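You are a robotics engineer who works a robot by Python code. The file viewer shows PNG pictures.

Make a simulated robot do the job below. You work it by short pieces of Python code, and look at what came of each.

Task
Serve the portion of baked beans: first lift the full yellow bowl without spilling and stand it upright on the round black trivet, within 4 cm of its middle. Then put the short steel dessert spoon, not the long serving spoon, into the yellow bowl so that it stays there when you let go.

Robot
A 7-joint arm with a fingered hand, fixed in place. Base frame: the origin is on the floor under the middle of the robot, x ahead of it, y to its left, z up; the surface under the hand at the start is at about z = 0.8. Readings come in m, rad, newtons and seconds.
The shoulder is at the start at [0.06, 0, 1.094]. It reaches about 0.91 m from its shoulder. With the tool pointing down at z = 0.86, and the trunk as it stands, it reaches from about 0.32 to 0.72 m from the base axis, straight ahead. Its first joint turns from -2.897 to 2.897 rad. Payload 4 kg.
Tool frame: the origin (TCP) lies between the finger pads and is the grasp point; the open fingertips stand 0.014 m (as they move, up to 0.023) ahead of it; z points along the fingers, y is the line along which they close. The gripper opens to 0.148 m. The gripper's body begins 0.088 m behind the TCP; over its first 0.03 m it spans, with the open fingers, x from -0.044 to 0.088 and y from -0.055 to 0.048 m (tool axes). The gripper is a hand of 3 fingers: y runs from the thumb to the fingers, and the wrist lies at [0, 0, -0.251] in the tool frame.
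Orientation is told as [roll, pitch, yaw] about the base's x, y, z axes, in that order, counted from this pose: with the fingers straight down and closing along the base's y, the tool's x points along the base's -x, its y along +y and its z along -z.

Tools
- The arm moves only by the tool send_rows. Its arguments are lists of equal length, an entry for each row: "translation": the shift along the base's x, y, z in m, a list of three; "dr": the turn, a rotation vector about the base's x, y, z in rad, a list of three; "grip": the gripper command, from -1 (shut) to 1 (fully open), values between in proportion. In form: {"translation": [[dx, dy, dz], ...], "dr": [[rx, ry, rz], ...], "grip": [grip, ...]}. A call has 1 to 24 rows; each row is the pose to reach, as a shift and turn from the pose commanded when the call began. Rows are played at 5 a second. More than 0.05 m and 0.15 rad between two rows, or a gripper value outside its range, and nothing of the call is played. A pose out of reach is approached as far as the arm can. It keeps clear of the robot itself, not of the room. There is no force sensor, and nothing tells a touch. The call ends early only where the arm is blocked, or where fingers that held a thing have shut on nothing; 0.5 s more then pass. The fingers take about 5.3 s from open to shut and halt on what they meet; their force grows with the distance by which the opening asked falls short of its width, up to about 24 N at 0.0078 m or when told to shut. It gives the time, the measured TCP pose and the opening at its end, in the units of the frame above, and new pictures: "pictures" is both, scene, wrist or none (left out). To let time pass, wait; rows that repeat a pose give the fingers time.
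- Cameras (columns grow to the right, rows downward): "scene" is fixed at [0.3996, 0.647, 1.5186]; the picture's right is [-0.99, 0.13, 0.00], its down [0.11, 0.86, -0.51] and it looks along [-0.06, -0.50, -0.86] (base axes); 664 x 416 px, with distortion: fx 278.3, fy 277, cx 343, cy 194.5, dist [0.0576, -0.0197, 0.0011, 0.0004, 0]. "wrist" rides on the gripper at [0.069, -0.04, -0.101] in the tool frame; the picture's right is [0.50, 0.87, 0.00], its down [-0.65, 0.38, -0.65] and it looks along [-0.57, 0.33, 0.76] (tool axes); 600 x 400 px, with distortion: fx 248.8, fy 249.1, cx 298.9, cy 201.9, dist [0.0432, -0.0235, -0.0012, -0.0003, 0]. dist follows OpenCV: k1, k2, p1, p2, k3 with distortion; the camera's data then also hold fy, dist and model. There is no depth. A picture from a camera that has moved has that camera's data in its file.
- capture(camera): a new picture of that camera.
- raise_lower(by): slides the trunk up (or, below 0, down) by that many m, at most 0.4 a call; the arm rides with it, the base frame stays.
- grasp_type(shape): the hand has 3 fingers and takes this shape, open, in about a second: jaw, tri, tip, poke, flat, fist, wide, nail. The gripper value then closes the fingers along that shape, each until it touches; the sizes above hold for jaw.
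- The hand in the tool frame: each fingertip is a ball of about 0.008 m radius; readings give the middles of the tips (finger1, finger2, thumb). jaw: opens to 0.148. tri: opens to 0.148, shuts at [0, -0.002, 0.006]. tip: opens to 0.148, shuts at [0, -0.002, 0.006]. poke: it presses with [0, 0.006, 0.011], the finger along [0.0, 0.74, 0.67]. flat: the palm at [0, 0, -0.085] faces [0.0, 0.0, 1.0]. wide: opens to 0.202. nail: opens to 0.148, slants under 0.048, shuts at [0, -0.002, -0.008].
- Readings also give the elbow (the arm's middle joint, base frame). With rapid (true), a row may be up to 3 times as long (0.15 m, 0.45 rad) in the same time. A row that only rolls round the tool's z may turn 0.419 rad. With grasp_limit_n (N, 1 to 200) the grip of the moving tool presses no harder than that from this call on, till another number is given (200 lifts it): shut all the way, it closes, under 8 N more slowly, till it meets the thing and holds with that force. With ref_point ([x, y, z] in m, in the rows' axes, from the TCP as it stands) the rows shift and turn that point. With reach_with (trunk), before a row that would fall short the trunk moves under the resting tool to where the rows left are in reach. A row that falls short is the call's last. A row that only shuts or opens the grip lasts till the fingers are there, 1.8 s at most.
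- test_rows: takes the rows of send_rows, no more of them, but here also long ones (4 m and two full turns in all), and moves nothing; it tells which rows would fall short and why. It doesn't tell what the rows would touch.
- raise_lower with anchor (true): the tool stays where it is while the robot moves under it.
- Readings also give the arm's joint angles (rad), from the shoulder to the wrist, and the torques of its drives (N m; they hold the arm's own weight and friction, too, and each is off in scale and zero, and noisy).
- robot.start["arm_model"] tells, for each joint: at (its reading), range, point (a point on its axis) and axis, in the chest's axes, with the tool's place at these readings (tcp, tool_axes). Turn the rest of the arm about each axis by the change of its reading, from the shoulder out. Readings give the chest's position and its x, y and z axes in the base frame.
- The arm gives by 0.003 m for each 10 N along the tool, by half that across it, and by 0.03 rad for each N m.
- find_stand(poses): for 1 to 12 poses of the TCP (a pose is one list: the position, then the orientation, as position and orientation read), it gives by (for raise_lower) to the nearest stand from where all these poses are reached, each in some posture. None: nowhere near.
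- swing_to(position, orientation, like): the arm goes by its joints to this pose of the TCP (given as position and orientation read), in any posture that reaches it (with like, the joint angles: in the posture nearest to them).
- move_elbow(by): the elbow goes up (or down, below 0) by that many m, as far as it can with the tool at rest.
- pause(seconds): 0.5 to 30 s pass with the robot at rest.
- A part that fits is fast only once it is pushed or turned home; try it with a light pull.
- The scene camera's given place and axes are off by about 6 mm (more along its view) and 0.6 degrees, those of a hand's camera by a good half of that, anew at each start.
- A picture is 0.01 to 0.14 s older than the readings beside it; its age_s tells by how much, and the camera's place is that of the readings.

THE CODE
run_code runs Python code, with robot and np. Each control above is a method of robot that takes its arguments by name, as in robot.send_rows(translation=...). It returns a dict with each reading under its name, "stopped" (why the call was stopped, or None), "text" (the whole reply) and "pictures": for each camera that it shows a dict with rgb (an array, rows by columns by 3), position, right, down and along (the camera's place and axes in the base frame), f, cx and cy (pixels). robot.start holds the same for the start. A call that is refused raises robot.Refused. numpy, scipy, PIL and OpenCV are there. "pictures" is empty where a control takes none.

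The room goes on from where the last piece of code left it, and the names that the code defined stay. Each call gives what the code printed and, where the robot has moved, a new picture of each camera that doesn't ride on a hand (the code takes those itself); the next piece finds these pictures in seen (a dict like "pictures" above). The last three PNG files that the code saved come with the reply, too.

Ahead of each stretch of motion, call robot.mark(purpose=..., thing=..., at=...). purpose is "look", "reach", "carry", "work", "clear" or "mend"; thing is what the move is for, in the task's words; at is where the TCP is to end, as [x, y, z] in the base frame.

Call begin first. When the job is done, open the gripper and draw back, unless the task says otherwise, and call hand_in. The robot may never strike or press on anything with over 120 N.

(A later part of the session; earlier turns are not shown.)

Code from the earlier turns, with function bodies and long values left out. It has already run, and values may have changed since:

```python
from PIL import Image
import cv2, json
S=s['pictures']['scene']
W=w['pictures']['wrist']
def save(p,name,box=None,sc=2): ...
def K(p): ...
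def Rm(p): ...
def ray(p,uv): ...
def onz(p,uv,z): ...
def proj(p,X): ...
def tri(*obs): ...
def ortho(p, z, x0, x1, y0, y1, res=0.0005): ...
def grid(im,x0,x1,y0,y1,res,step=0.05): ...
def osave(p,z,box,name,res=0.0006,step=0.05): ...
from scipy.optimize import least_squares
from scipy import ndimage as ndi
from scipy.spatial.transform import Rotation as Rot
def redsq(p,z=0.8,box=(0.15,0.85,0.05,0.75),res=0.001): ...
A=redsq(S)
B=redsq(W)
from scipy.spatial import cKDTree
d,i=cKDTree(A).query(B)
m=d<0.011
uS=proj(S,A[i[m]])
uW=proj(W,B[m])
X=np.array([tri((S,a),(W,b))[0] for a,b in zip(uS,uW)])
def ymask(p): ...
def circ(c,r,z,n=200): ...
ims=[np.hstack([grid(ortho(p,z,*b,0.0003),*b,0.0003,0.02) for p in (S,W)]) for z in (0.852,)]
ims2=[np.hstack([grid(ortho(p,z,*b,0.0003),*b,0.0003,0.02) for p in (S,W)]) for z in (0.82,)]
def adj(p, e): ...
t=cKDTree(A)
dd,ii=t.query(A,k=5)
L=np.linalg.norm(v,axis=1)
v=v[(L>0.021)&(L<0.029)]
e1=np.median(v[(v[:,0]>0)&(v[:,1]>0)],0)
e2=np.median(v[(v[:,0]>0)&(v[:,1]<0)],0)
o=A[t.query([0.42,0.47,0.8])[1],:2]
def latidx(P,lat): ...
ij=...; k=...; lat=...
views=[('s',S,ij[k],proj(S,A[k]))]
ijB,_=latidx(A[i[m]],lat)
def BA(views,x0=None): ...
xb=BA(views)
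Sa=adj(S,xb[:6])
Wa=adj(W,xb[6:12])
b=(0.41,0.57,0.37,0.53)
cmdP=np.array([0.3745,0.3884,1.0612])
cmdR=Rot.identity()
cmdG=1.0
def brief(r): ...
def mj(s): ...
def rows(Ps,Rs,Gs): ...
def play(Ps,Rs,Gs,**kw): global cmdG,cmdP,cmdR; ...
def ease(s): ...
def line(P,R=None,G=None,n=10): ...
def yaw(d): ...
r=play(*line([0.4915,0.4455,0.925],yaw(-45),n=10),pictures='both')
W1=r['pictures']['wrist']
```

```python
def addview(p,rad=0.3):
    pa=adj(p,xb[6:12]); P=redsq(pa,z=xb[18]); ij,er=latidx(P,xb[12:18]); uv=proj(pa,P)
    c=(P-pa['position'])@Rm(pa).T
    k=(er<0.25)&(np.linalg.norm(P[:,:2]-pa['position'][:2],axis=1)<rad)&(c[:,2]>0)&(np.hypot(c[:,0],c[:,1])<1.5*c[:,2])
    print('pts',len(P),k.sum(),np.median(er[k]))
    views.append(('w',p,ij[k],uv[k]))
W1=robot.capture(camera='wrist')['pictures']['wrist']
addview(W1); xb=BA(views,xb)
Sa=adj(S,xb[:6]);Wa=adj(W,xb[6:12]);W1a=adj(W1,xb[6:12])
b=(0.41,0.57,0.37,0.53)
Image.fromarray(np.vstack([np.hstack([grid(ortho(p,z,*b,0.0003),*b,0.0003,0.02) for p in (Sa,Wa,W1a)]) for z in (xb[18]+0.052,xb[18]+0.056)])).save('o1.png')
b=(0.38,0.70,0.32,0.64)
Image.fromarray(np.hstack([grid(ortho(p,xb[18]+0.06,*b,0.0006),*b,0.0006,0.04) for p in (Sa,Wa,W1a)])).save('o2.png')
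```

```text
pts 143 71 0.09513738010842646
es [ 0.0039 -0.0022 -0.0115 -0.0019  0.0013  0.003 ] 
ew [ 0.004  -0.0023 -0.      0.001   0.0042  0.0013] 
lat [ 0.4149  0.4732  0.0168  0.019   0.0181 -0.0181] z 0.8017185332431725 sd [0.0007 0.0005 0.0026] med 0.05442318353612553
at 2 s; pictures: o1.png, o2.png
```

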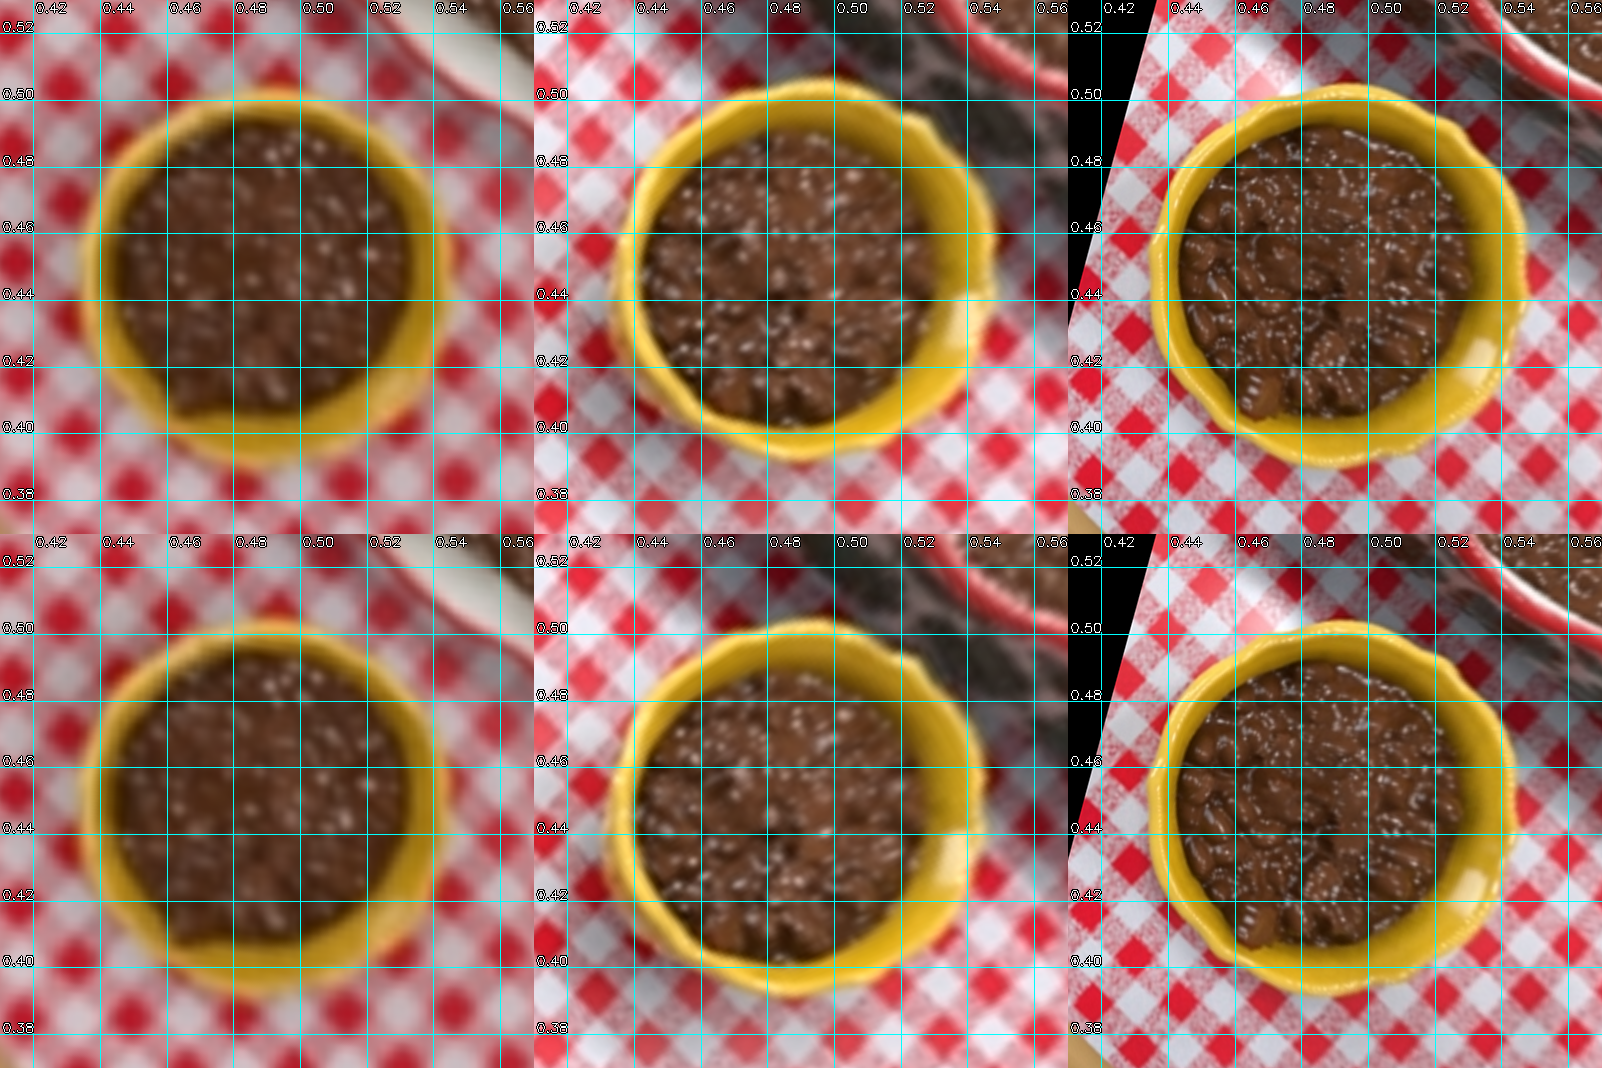

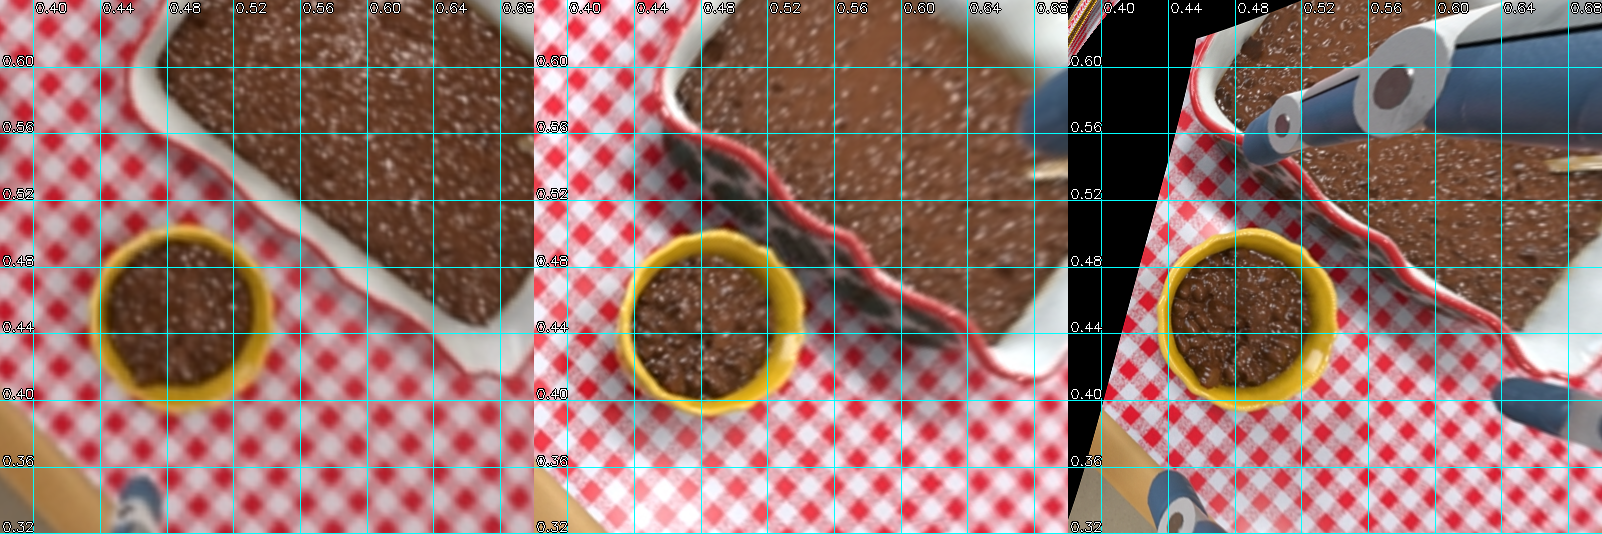

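```python
R0=np.diag([-1.,1,-1])
def toolR(r): return Rot.from_euler('xyz',r['orientation']).as_matrix()@R0
def fingerpt(p,r,uv,ang,off):
    T=toolR(r); o=(p['position']-np.array(r['position']))@T; d=ray(p,uv)[0]@T
    e=np.array([np.cos(ang),np.sin(ang),0]); n=np.array([-e[1],e[0],0]); n*=np.sign(n@o)
    t=(off-n@o)/(n@d); X=o+t*d; return round(X@e,4),round(X[2],4)
for off in (0.008,0.010,0.012):
    print(off,[fingerpt(W1a,r,np.array(uv)/2,np.radians(30),off) for uv in ((953,237),(985,378))],[fingerpt(W1a,r,np.array(uv)/2,np.radians(-90),off) for uv in ((202,236),(163,375))])
print([fingerpt(W1a,r,np.array(uv)/2,np.radians(30),0) for uv in ((930,172),(935,205),(882,215),(905,320),(910,440),(830,650))])
save(S,'s.png',(285,140,400,240),10)
```

```text
0.008 [(np.float64(0.0801), np.float64(-0.015)), (np.float64(0.0686), np.float64(-0.0472))] [(np.float64(0.0797), np.float64(-0.0149)), (np.float64(0.0677), np.float64(-0.0465))]
0.01 [(np.float64(0.079), np.float64(-0.0178)), (np.float64(0.0678), np.float64(-0.049))] [(np.float64(0.0785), np.float64(-0.0175)), (np.float64(0.0668), np.float64(-0.0482))]
0.012 [(np.float64(0.0778), np.float64(-0.0205)), (np.float64(0.067), np.float64(-0.0507))] [(np.float64(0.0772), np.float64(-0.0201)), (np.float64(0.0659), np.float64(-0.0498))]
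[(np.float64(0.0928), np.float64(0.0232)), (np.float64(0.0876), np.float64(0.0095)), (np.float64(0.0792), np.float64(0.0152)), (np.float64(0.0686), np.float64(-0.0213)), (np.float64(0.0585), np.float64(-0.0469)), (np.float64(0.0378), np.float64(-0.0732))]
at 2 s; pictures: s.png
```

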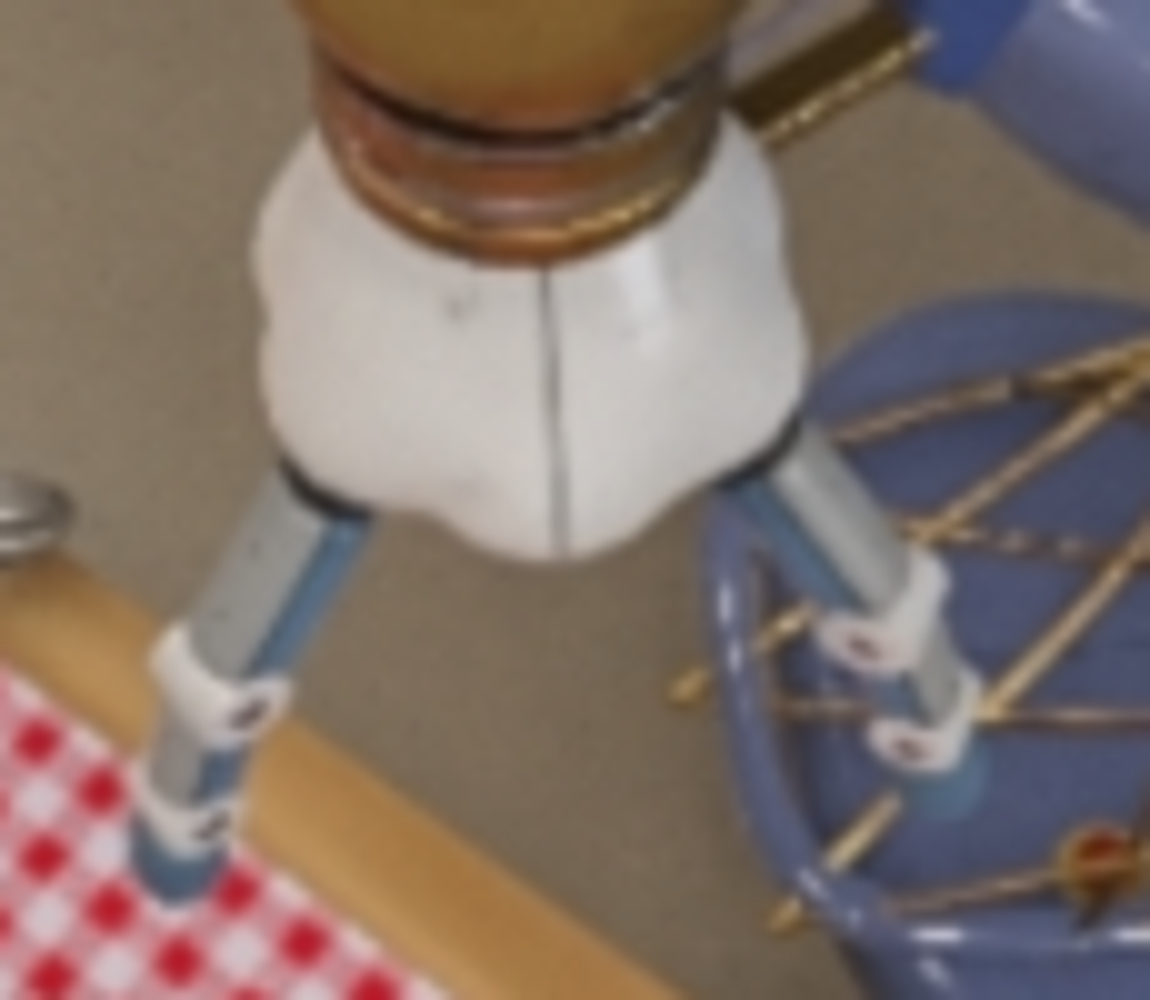

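```python
def gv(o): return -1+2*o/0.148
Ps,Rs,Gs=line([0.4892,0.4485,0.8455],G=gv(0.132),n=7)
r=play(Ps+[Ps[-1]],Rs+[Rs[-1]],Gs+[-1],pictures='both')
rG=r
W2=r['pictures']['wrist']; save(W2,'w.png'); save(r['pictures']['scene'],'s.png',(230,200,380,320),6)
```

```text
{'stopped': None, 'time_s': 7.2, 'position': [0.49, 0.449, 0.8455], 'orientation': [0.0, 0.0, -0.785], 'opening': 0.0916, 'fingertips': [[0.0436, 0.0273, 0.0068], [-0.0459, 0.0286, 0.006], [-0.0001, -0.0538, 0.0056]], 'joint angles': [-0.759, 1.107, 0.108, 0.944, -0.108, 1.096, 0.072], 'joint torques': [-0.53, -23.37, 1.11, -6.2, 0.06, 0.04, 0.03]}
at 7 s; pictures: scene, w.png, s.png
```

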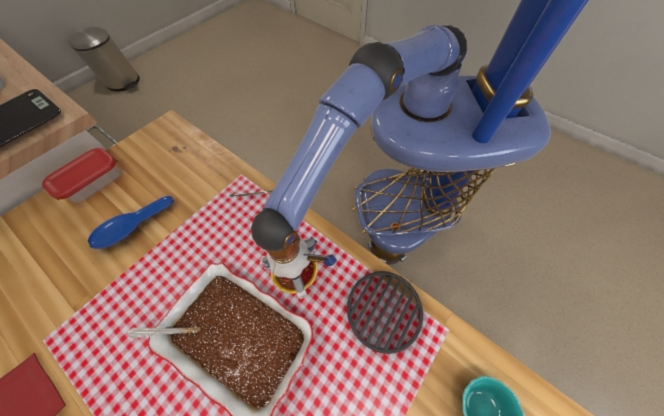

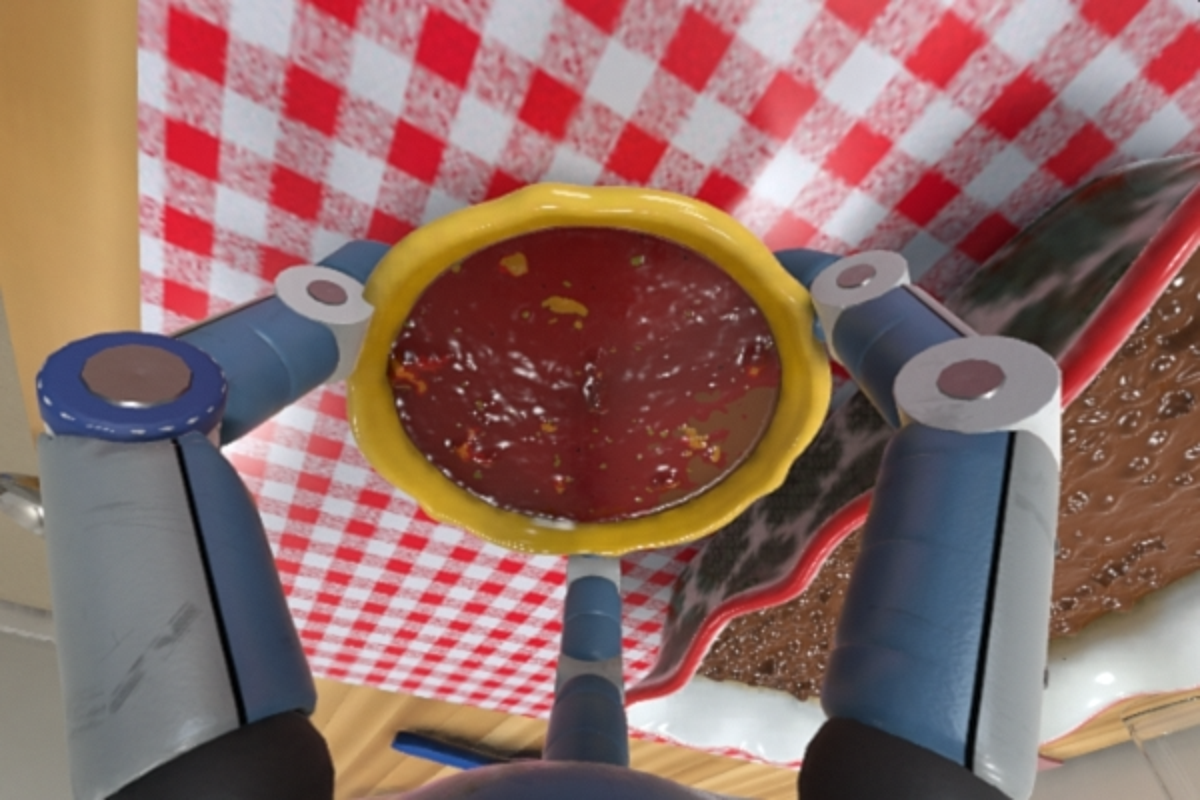

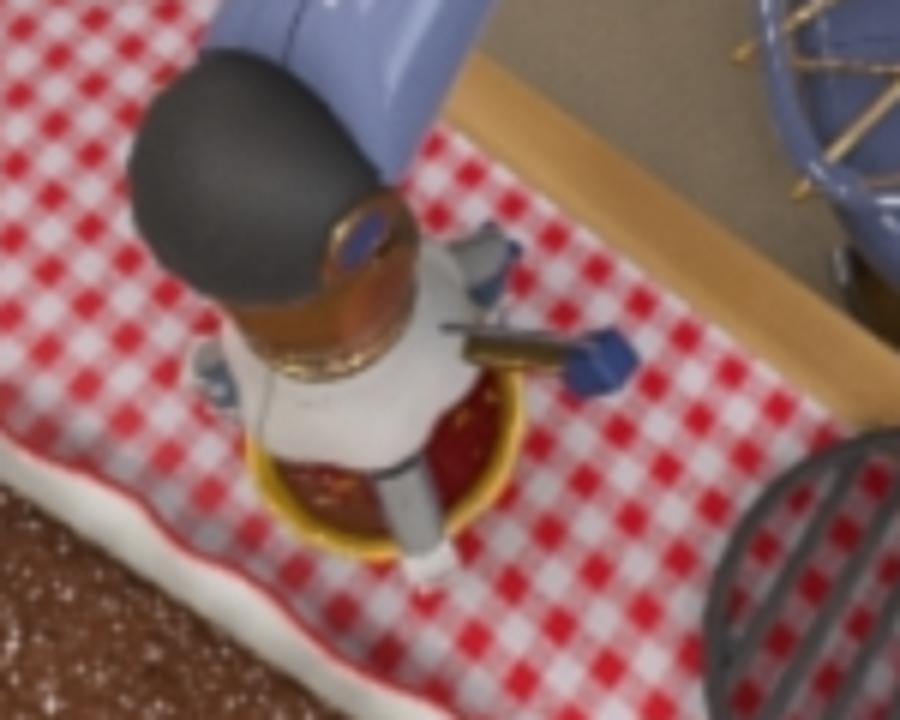

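```python
c=robot.capture(camera='wrist');W2=c['pictures']['wrist']
addview(W2,0.2); xb=BA(views,xb)
Sa=adj(S,xb[:6]);Wa=adj(W,xb[6:12]);W1a=adj(W1,xb[6:12]);W2a=adj(W2,xb[6:12])
b=(0.19,0.39,0.46,0.66)
def dark(p,z):
    im=ortho(p,z,*b,0.0005).astype(float); return im
for z in np.arange(0.812,0.832,0.002):
    a=dark(Sa,z);w_=dark(Wa,z)
    fa=ndi.gaussian_filter(a[...,0],2);fw=ndi.gaussian_filter(w_[...,0],3)
    fa-=ndi.gaussian_filter(fa,12);fw-=ndi.gaussian_filter(fw,12)
    yy,xx=np.mgrid[:fa.shape[0],:fa.shape[1]]; X_=b[0]+xx*0.0005;Y_=b[3]-yy*0.0005
    k=(np.hypot(X_-0.288,Y_-0.56)<0.092)&(Y_<0.57)&(X_>0.245)
    print(round(z,3),np.corrcoef(fa[k],fw[k])[0,1])
Image.fromarray(np.hstack([grid(ortho(p,0.821,*b,0.0003),*b,0.0003,0.02) for p in (Sa,Wa)])).save('o2.png')
b=(0.41,0.57,0.37,0.53)
Image.fromarray(np.vstack([np.hstack([grid(ortho(p,z,*b,0.0003),*b,0.0003,0.02) for p in (Sa,W1a,W2a)]) for z in (0.856,0.844)])).save('o1.png')
```

```text
pts 106 27 0.053029118529961804
es [ 0.0047 -0.0034 -0.0152 -0.0007  0.0007  0.0014] 
ew [ 0.0043 -0.0038 -0.0019  0.0039  0.0045 -0.0003] 
lat [ 0.4142  0.4738  0.017   0.0191  0.0182 -0.0183] z 0.8007769655585605 sd [0.0007 0.0005 0.0025] med 0.06729041719502633
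0.812 0.8310519862280407
0.814 0.8088985928884088
0.816 0.7469984604319381
0.818 0.6514552482701862
0.82 0.5339827307491098
0.822 0.4053065706360525
0.824 0.2729143978841839
0.826 0.14022862790657875
0.828 0.007948725605668991
0.83 -0.12137614267093041
at 7 s; pictures: o2.png, o1.png
```

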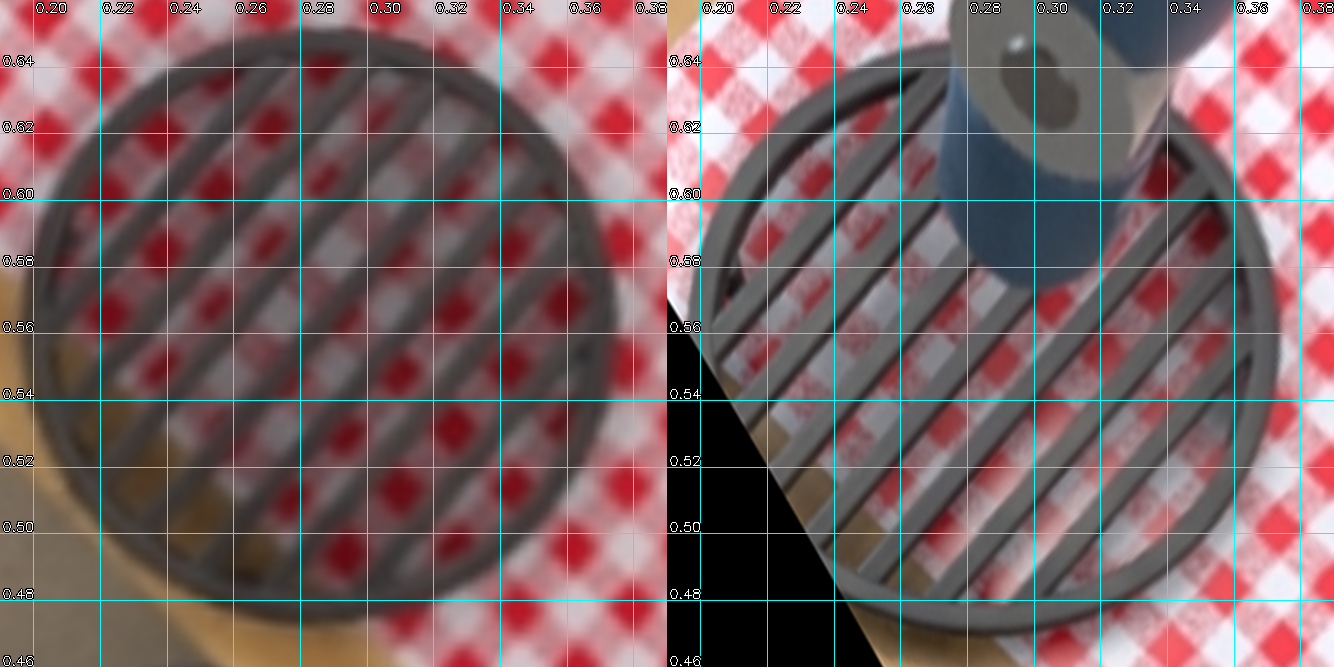

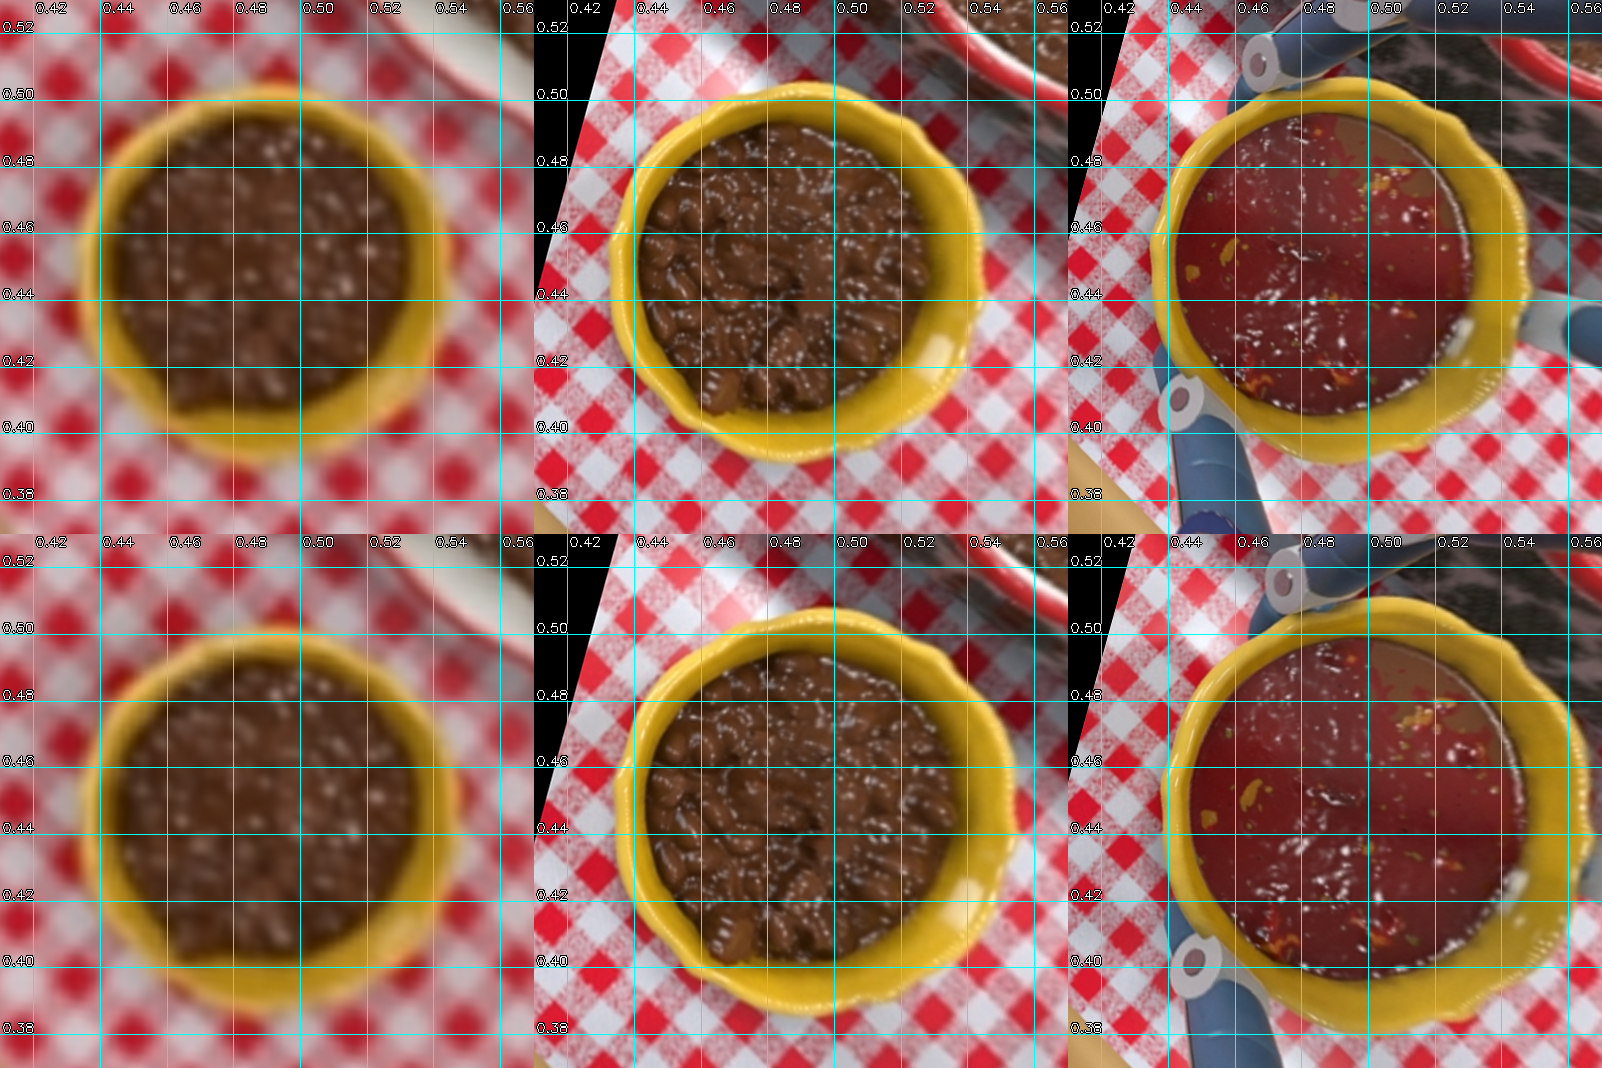

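```python
robot.mark(purpose='carry',thing='yellow bowl',at=[0.286,0.561,0.862])
r=play(*line([0.4892,0.4485,0.8905],n=8),pictures='both')
W3=r['pictures']['wrist']; save(W3,'w.png')
```

```text
{'stopped': None, 'time_s': 9.1, 'position': [0.49, 0.4482, 0.8913], 'orientation': [0.0, 0.0, -0.785], 'opening': 0.0915, 'fingertips': [[0.0444, 0.0284, 0.0058], [-0.0459, 0.0286, 0.006], [0.0002, -0.0538, 0.0048]], 'joint angles': [-0.757, 1.04, 0.113, 0.93, -0.105, 1.176, 0.07], 'joint torques': [-0.32, -23.57, 0.88, -6.82, -0.05, 0.0, 0.05]}
at 9 s; pictures: scene, w.png
```

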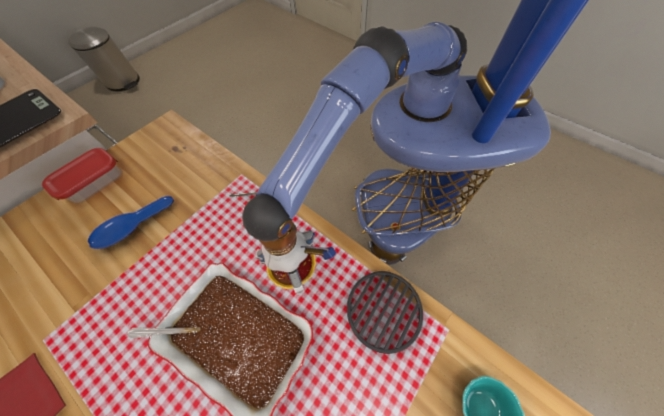

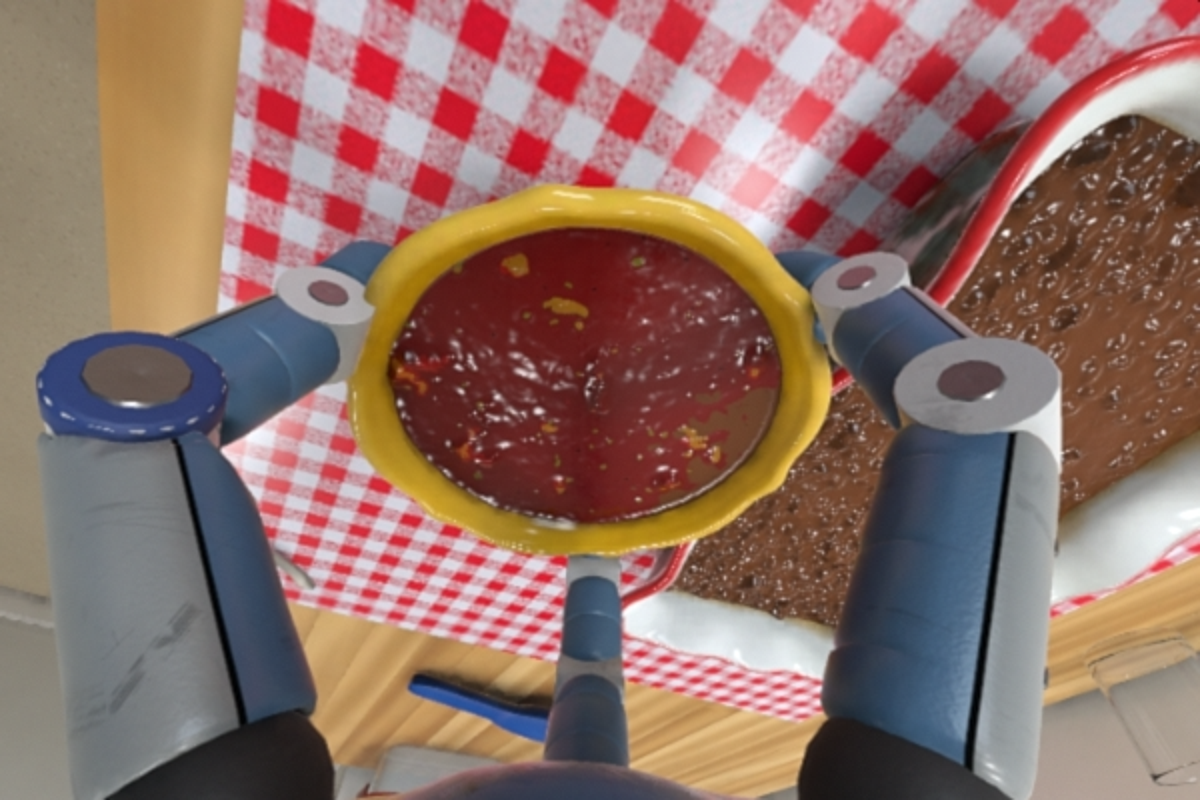

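```python
W3=robot.capture(camera='wrist')['pictures']['wrist']
n=18; s=mj(np.arange(1,n+1)/n); P1=np.array([0.286,0.5605,0.8805])
Ps=[np.r_[cmdP[:2]+(P1-cmdP)[:2]*a,cmdP[2]+(P1-cmdP)[2]*a**6] for a in s]
r=play(Ps,[cmdR]*n,[-1]*n)
W4=robot.capture(camera='wrist')['pictures']['wrist']; save(W4,'w.png'); r4=r
```

```text
{'stopped': None, 'time_s': 12.9, 'position': [0.2859, 0.5595, 0.88], 'orientation': [0.0, 0.0, -0.785], 'opening': 0.0895, 'fingertips': [[0.043, 0.0276, 0.0055], [-0.0459, 0.0286, 0.006], [0.0002, -0.0538, 0.0048]], 'joint angles': [-1.129, 0.986, 0.117, 1.073, -0.11, 1.087, 0.461], 'joint torques': [-0.19, -24.13, 1.25, -6.49, 0.01, -0.16, -0.03]}
at 13 s; pictures: scene, w.png
```

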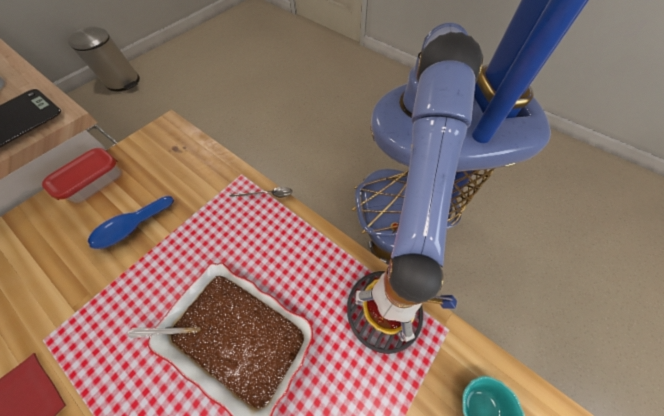

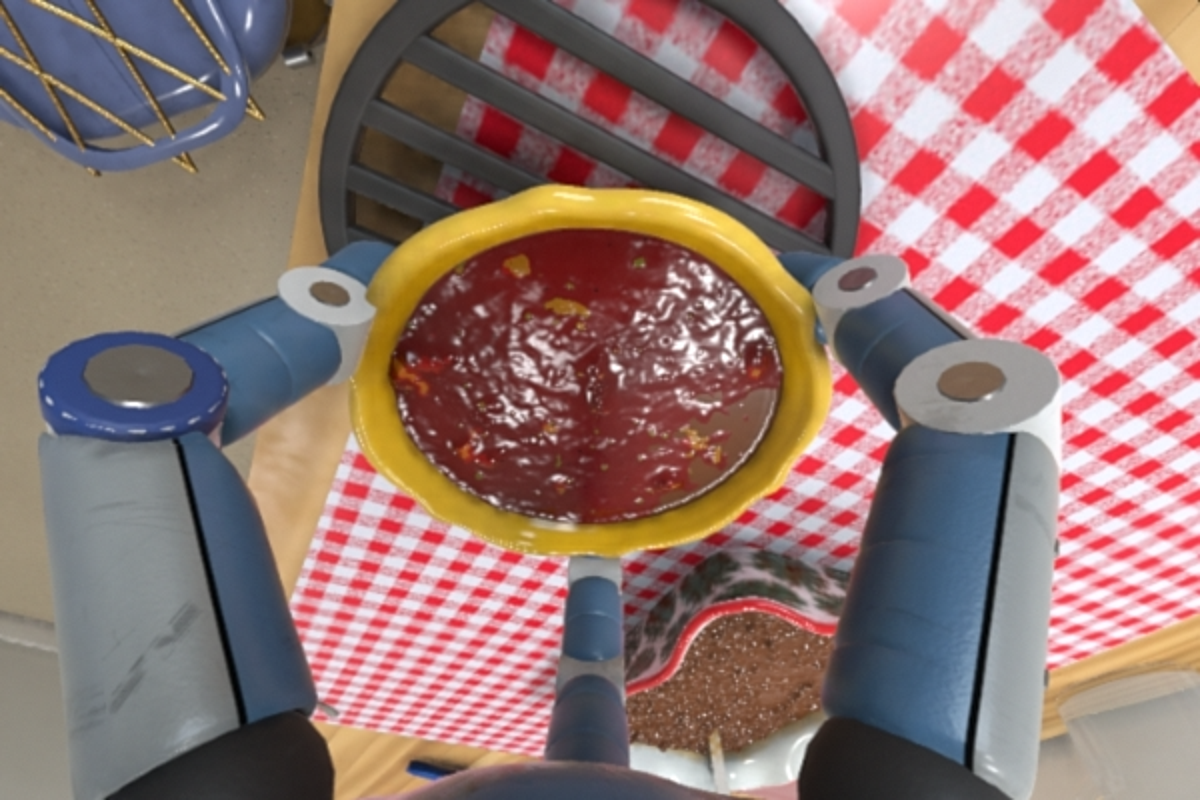

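```python
addview(W3,0.22); addview(W4,0.25)
def BA2(views,x0):
    nv=len(views)
    def res(x):
        es,ew,la,z=x[:6],x[6:12],x[12:18],x[18]; ev=x[19:].reshape(nv,6); r=[]
        for (kind,p,ij,uv),e in zip(views,ev):
            P=np.c_[la[:2]+ij@np.array([la[2:4],la[4:6]]),np.full(len(ij),z)]
            r.append(((proj(adj(p,es if kind=='s' else ew+e),P)-uv)/0.4).ravel())
        r=np.concatenate(r); r=np.sign(r)*np.sqrt(np.log1p(r**2))
        return np.r_[r,es/np.array([.004,.004,.007,.007,.007,.007]),ew/np.array([.0023,.0023,.004,.004,.004,.004]),(z-0.8)/0.01,(ev/np.array([.0007]*3+[.002]*3)).ravel()]
    s=least_squares(res,np.r_[x0[:19],np.zeros(6*nv)],x_scale=1e-3); C=np.linalg.inv(s.jac.T@s.jac)
    print('es',s.x[:6],'\new',s.x[6:12],'\nlat',s.x[12:18],'z',s.x[18],'sd',np.sqrt(np.diag(C))[[12,13,18]]); print(s.x[19:].reshape(nv,6))
    return s.x[:19],[adj(v[1],s.x[:6] if v[0]=='s' else s.x[6:12]+e) for v,e in zip(views,s.x[19:].reshape(nv,6))]
xb,cams=BA2(views,xb)
Sa,Wa,W1a,W2a,W3a,W4a=cams
b=(0.19,0.33,0.50,0.66)
Image.fromarray(np.vstack([np.hstack([grid(ortho(p,xb[18]+h,*b,0.0003),*b,0.0003,0.02) for p in (Sa,Wa,W4a)]) for h in (0.014,0.018)])).save('o1.png')
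# profile across the bars
import matplotlib; matplotlib.use('Agg'); import matplotlib.pyplot as plt
```

```text
pts 96 30 0.06153412173137391
pts 174 29 0.05591662062952429
es [ 0.0038 -0.0028 -0.0102 -0.0022  0.0024  0.0046] 
ew [ 0.0027 -0.0022  0.0003  0.0014  0.0018  0.0017] 
lat [ 0.4152  0.472   0.0168  0.019   0.0181 -0.0181] z 0.8015961855434344 sd [0.0011 0.0011 0.0026]
[[ 0.      0.     -0.      0.      0.      0.    ]
 [-0.0002 -0.0005  0.     -0.0002  0.001   0.0012]
 [ 0.      0.0001  0.0003  0.      0.0004 -0.0003]
 [ 0.     -0.0003 -0.001  -0.0012 -0.0023  0.0013]
 [ 0.0001  0.0008 -0.0001  0.0007 -0.0004 -0.0004]
 [ 0.0003 -0.0003  0.0008  0.001   0.0016 -0.0014]]
Traceback (most recent call last):
  File "code13", line 20, in <module>
    import matplotlib; matplotlib.use('Agg'); import matplotlib.pyplot as plt
    ^^^^^^^^^^^^^^^^^
ModuleNotFoundError: No module named 'matplotlib'
at 13 s; pictures: o1.png
```

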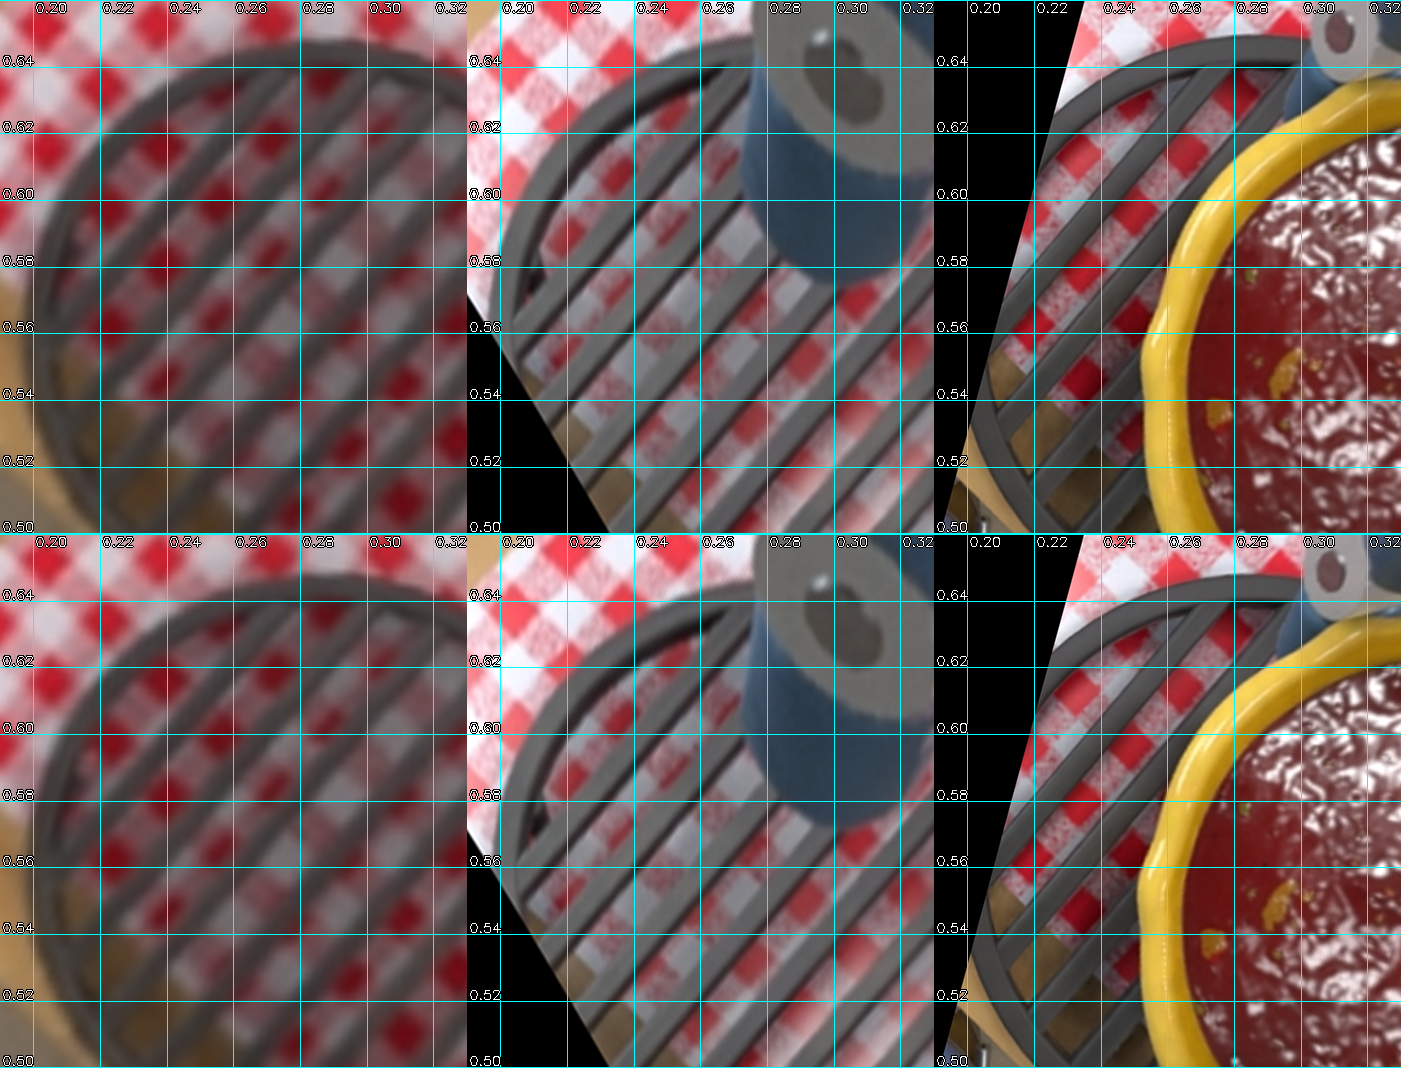

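```python
a=np.radians(47.0); u=np.array([np.cos(a),np.sin(a)]); nn=np.array([-u[1],u[0]]); C0=np.array([0.286,0.560])
def prof(p,z,ts):
    out=[]
    for t in ts:
        P=np.c_[C0+t*nn+np.linspace(-0.03,0.03,60)[:,None]*u,np.full(60,z)]
        uv=proj(p,P); out.append(ndi.map_coordinates((p['rgb'][...,0]/255.)**2.2,[uv[:,1],uv[:,0]],order=1).mean())
    return np.array(out)
ts=np.arange(0.028,0.076,0.0002)
for h in (0.010,0.012,0.014,0.016,0.018):
    o=[]
    for p in (Sa,Wa,W4a):
        f=ndi.gaussian_filter1d(prof(p,xb[18]+h,ts)**(1/2.2),3,order=1)
        o.append([round(ts[k][np.argmax(f[k])]*1000,1) for k in ((ts>0.038)&(ts<0.054),(ts>0.06))])
    print(h,np.array(o).tolist())
```

```text
0.01 [[43.4, 63.8], [40.4, 61.2], [43.8, 63.8]]
0.012 [[43.2, 63.6], [39.2, 60.2], [44.2, 64.0]]
0.014 [[43.0, 63.2], [38.2, 65.2], [44.6, 64.2]]
0.016 [[42.8, 63.0], [38.2, 64.0], [45.0, 64.2]]
0.018 [[42.6, 62.8], [45.2, 62.8], [45.4, 64.4]]
at 13 s; pictures: none, as the robot has not moved
```

```python
r=play(*line([0.286,0.5605,0.861],n=7))
W5=robot.capture(camera='wrist')['pictures']['wrist']; save(W5,'w.png')
def shift(a,b,box):
    x0,y0,x1,y1=box; g=lambda p:cv2.cvtColor(p['rgb'],cv2.COLOR_RGB2GRAY).astype(np.float32)[y0:y1,x0:x1]
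    w=np.eye(2,3,dtype=np.float32); cv2.findTransformECC(g(a),g(b),w,cv2.MOTION_TRANSLATION); return w[:,2]
for bx in ((255,97,345,122),(145,135,182,160),(410,130,450,152),(240,255,330,274)):
    print(shift(W2,W4,bx),shift(W4,W5,bx))
```

```text
{'stopped': None, 'time_s': 14.7, 'position': [0.2867, 0.5609, 0.8625], 'orientation': [0.003, 0.002, -0.786], 'opening': 0.0886, 'fingertips': [[0.0443, 0.0281, 0.0058], [-0.046, 0.0304, 0.0061], [-0.0003, -0.0518, 0.0055]], 'joint angles': [-1.129, 1.016, 0.115, 1.073, -0.113, 1.056, 0.461], 'joint torques': [-0.27, -20.57, 1.25, -5.6, 0.03, -0.06, 0.12]}
[0.4109 1.251 ] [0.5798 0.9067]
[1.367  0.5555] [1.6572 1.1637]
[0.852  1.4503] [ 0.8318 -0.2898]
[1.1137 0.2096] [-1.3727  1.0467]
at 15 s; pictures: scene, w.png
```

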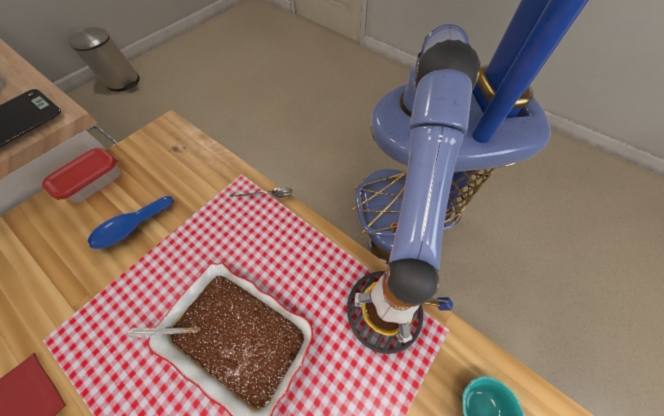

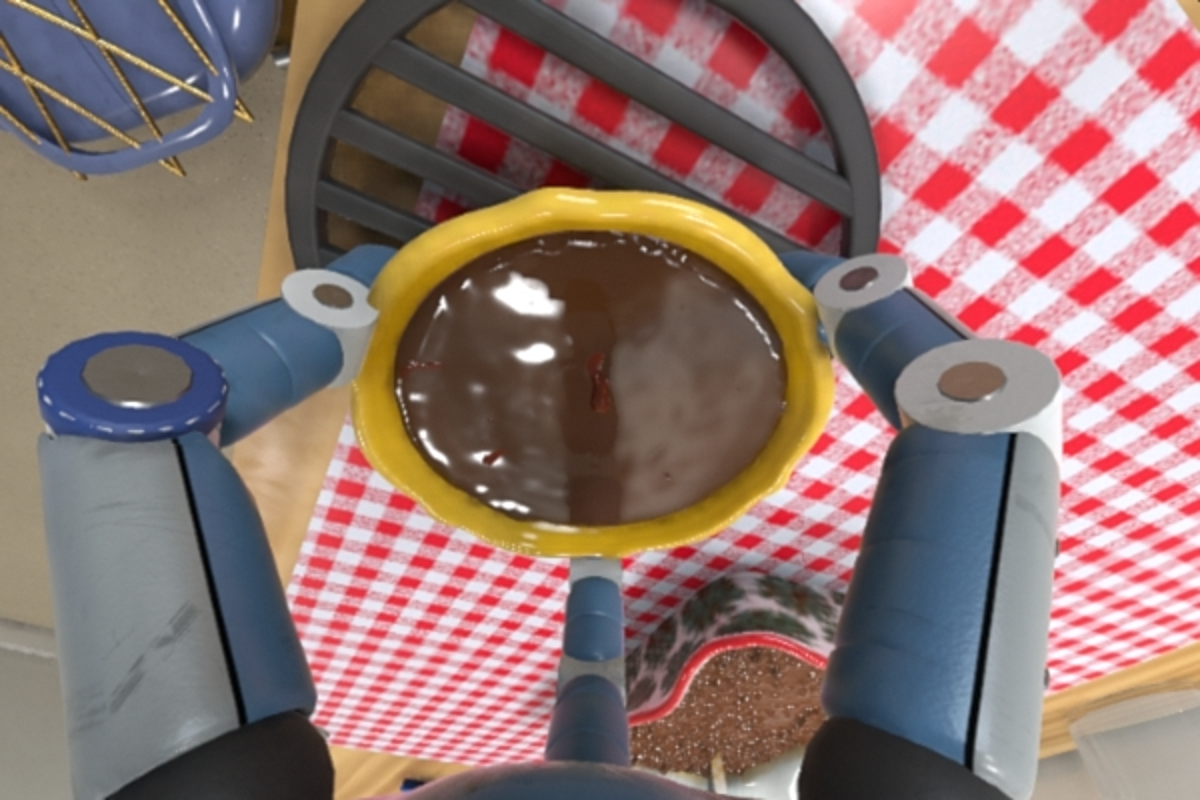

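```python
imgs=[robot.capture(camera='scene')['pictures']['scene']['rgb'].astype(float) for _ in range(4)]
S5=dict(Sa); S5['rgb']=np.mean(imgs,0).astype(np.uint8)
b=(0.48,0.70,0.14,0.24)
osave(S5,0.81,b,'o1.png',0.0002,0.02)
save(W1,'w.png',(120,230,190,290),12)
print(tri((Sa,(230.0,195.6)),(W1a,(167.5,273))))
def onY(p,uv,y):
    d=ray(p,uv); t=(y-p['position'][1])/d[:,1]; return p['position']+d*t[:,None]
print(onY(W1a,[(167.5,273),(160,264),(150,255),(135,246)],0.19))
```

```text
(array([0.6784, 0.1925, 0.8087]), [array([-0.1,  0.1]), array([-0.3, -0. ])])
[[0.6813 0.19   0.8064]
 [0.6611 0.19   0.804 ]
 [0.6384 0.19   0.8044]
 [0.6111 0.19   0.8097]]
at 18 s; pictures: o1.png, w.png
```

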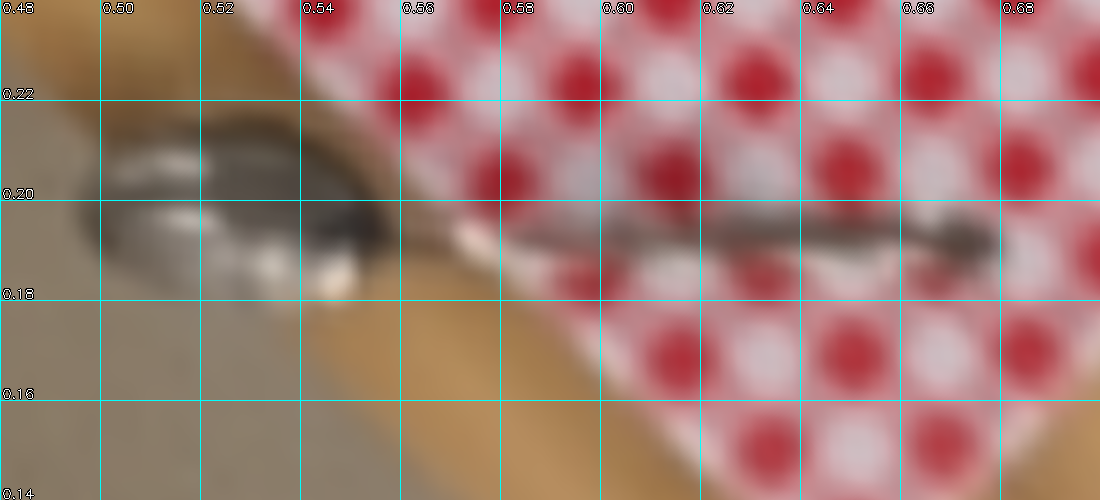

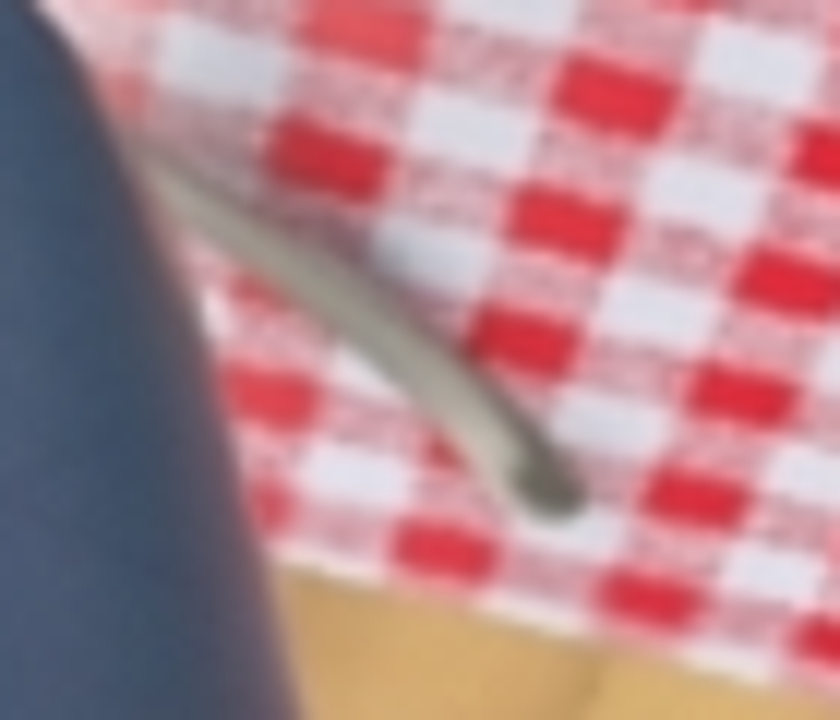

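```python
robot.mark(purpose='clear',thing='yellow bowl',at=[0.286,0.5605,0.92])
r=play([cmdP],[cmdR],[gv(0.12)])
r=robot.grasp_type(shape='nail'); brief(r); cmdG=1.0
W6=robot.capture(camera='wrist')['pictures']['wrist']; save(W6,'w.png')
```

```text
{'stopped': None, 'time_s': 19.6, 'position': [0.2864, 0.5606, 0.8609], 'orientation': [0.0, 0.0, -0.785], 'opening': 0.1205, 'fingertips': [[0.0587, 0.0335, 0.006], [-0.0596, 0.0339, 0.006], [-0.0002, -0.0677, 0.006]], 'joint angles': [-1.129, 1.018, 0.115, 1.073, -0.113, 1.056, 0.461], 'joint torques': [0.09, -20.49, 1.47, -5.08, 0.04, -0.01, 0.04]}
{'stopped': None, 'time_s': 20.4, 'position': [0.2863, 0.5606, 0.861], 'orientation': [0.0, 0.0, -0.785], 'opening': 0.1467, 'fingertips': [[0.0713, 0.0412, 0.0059], [-0.0707, 0.0411, 0.0058], [0.0008, -0.0811, 0.0063]], 'joint angles': [-1.129, 1.018, 0.115, 1.073, -0.113, 1.056, 0.461], 'joint torques': [0.22, -20.31, 1.64, -5.23, 0.03, -0.04, 0.07]}
at 20 s; pictures: scene, w.png
```

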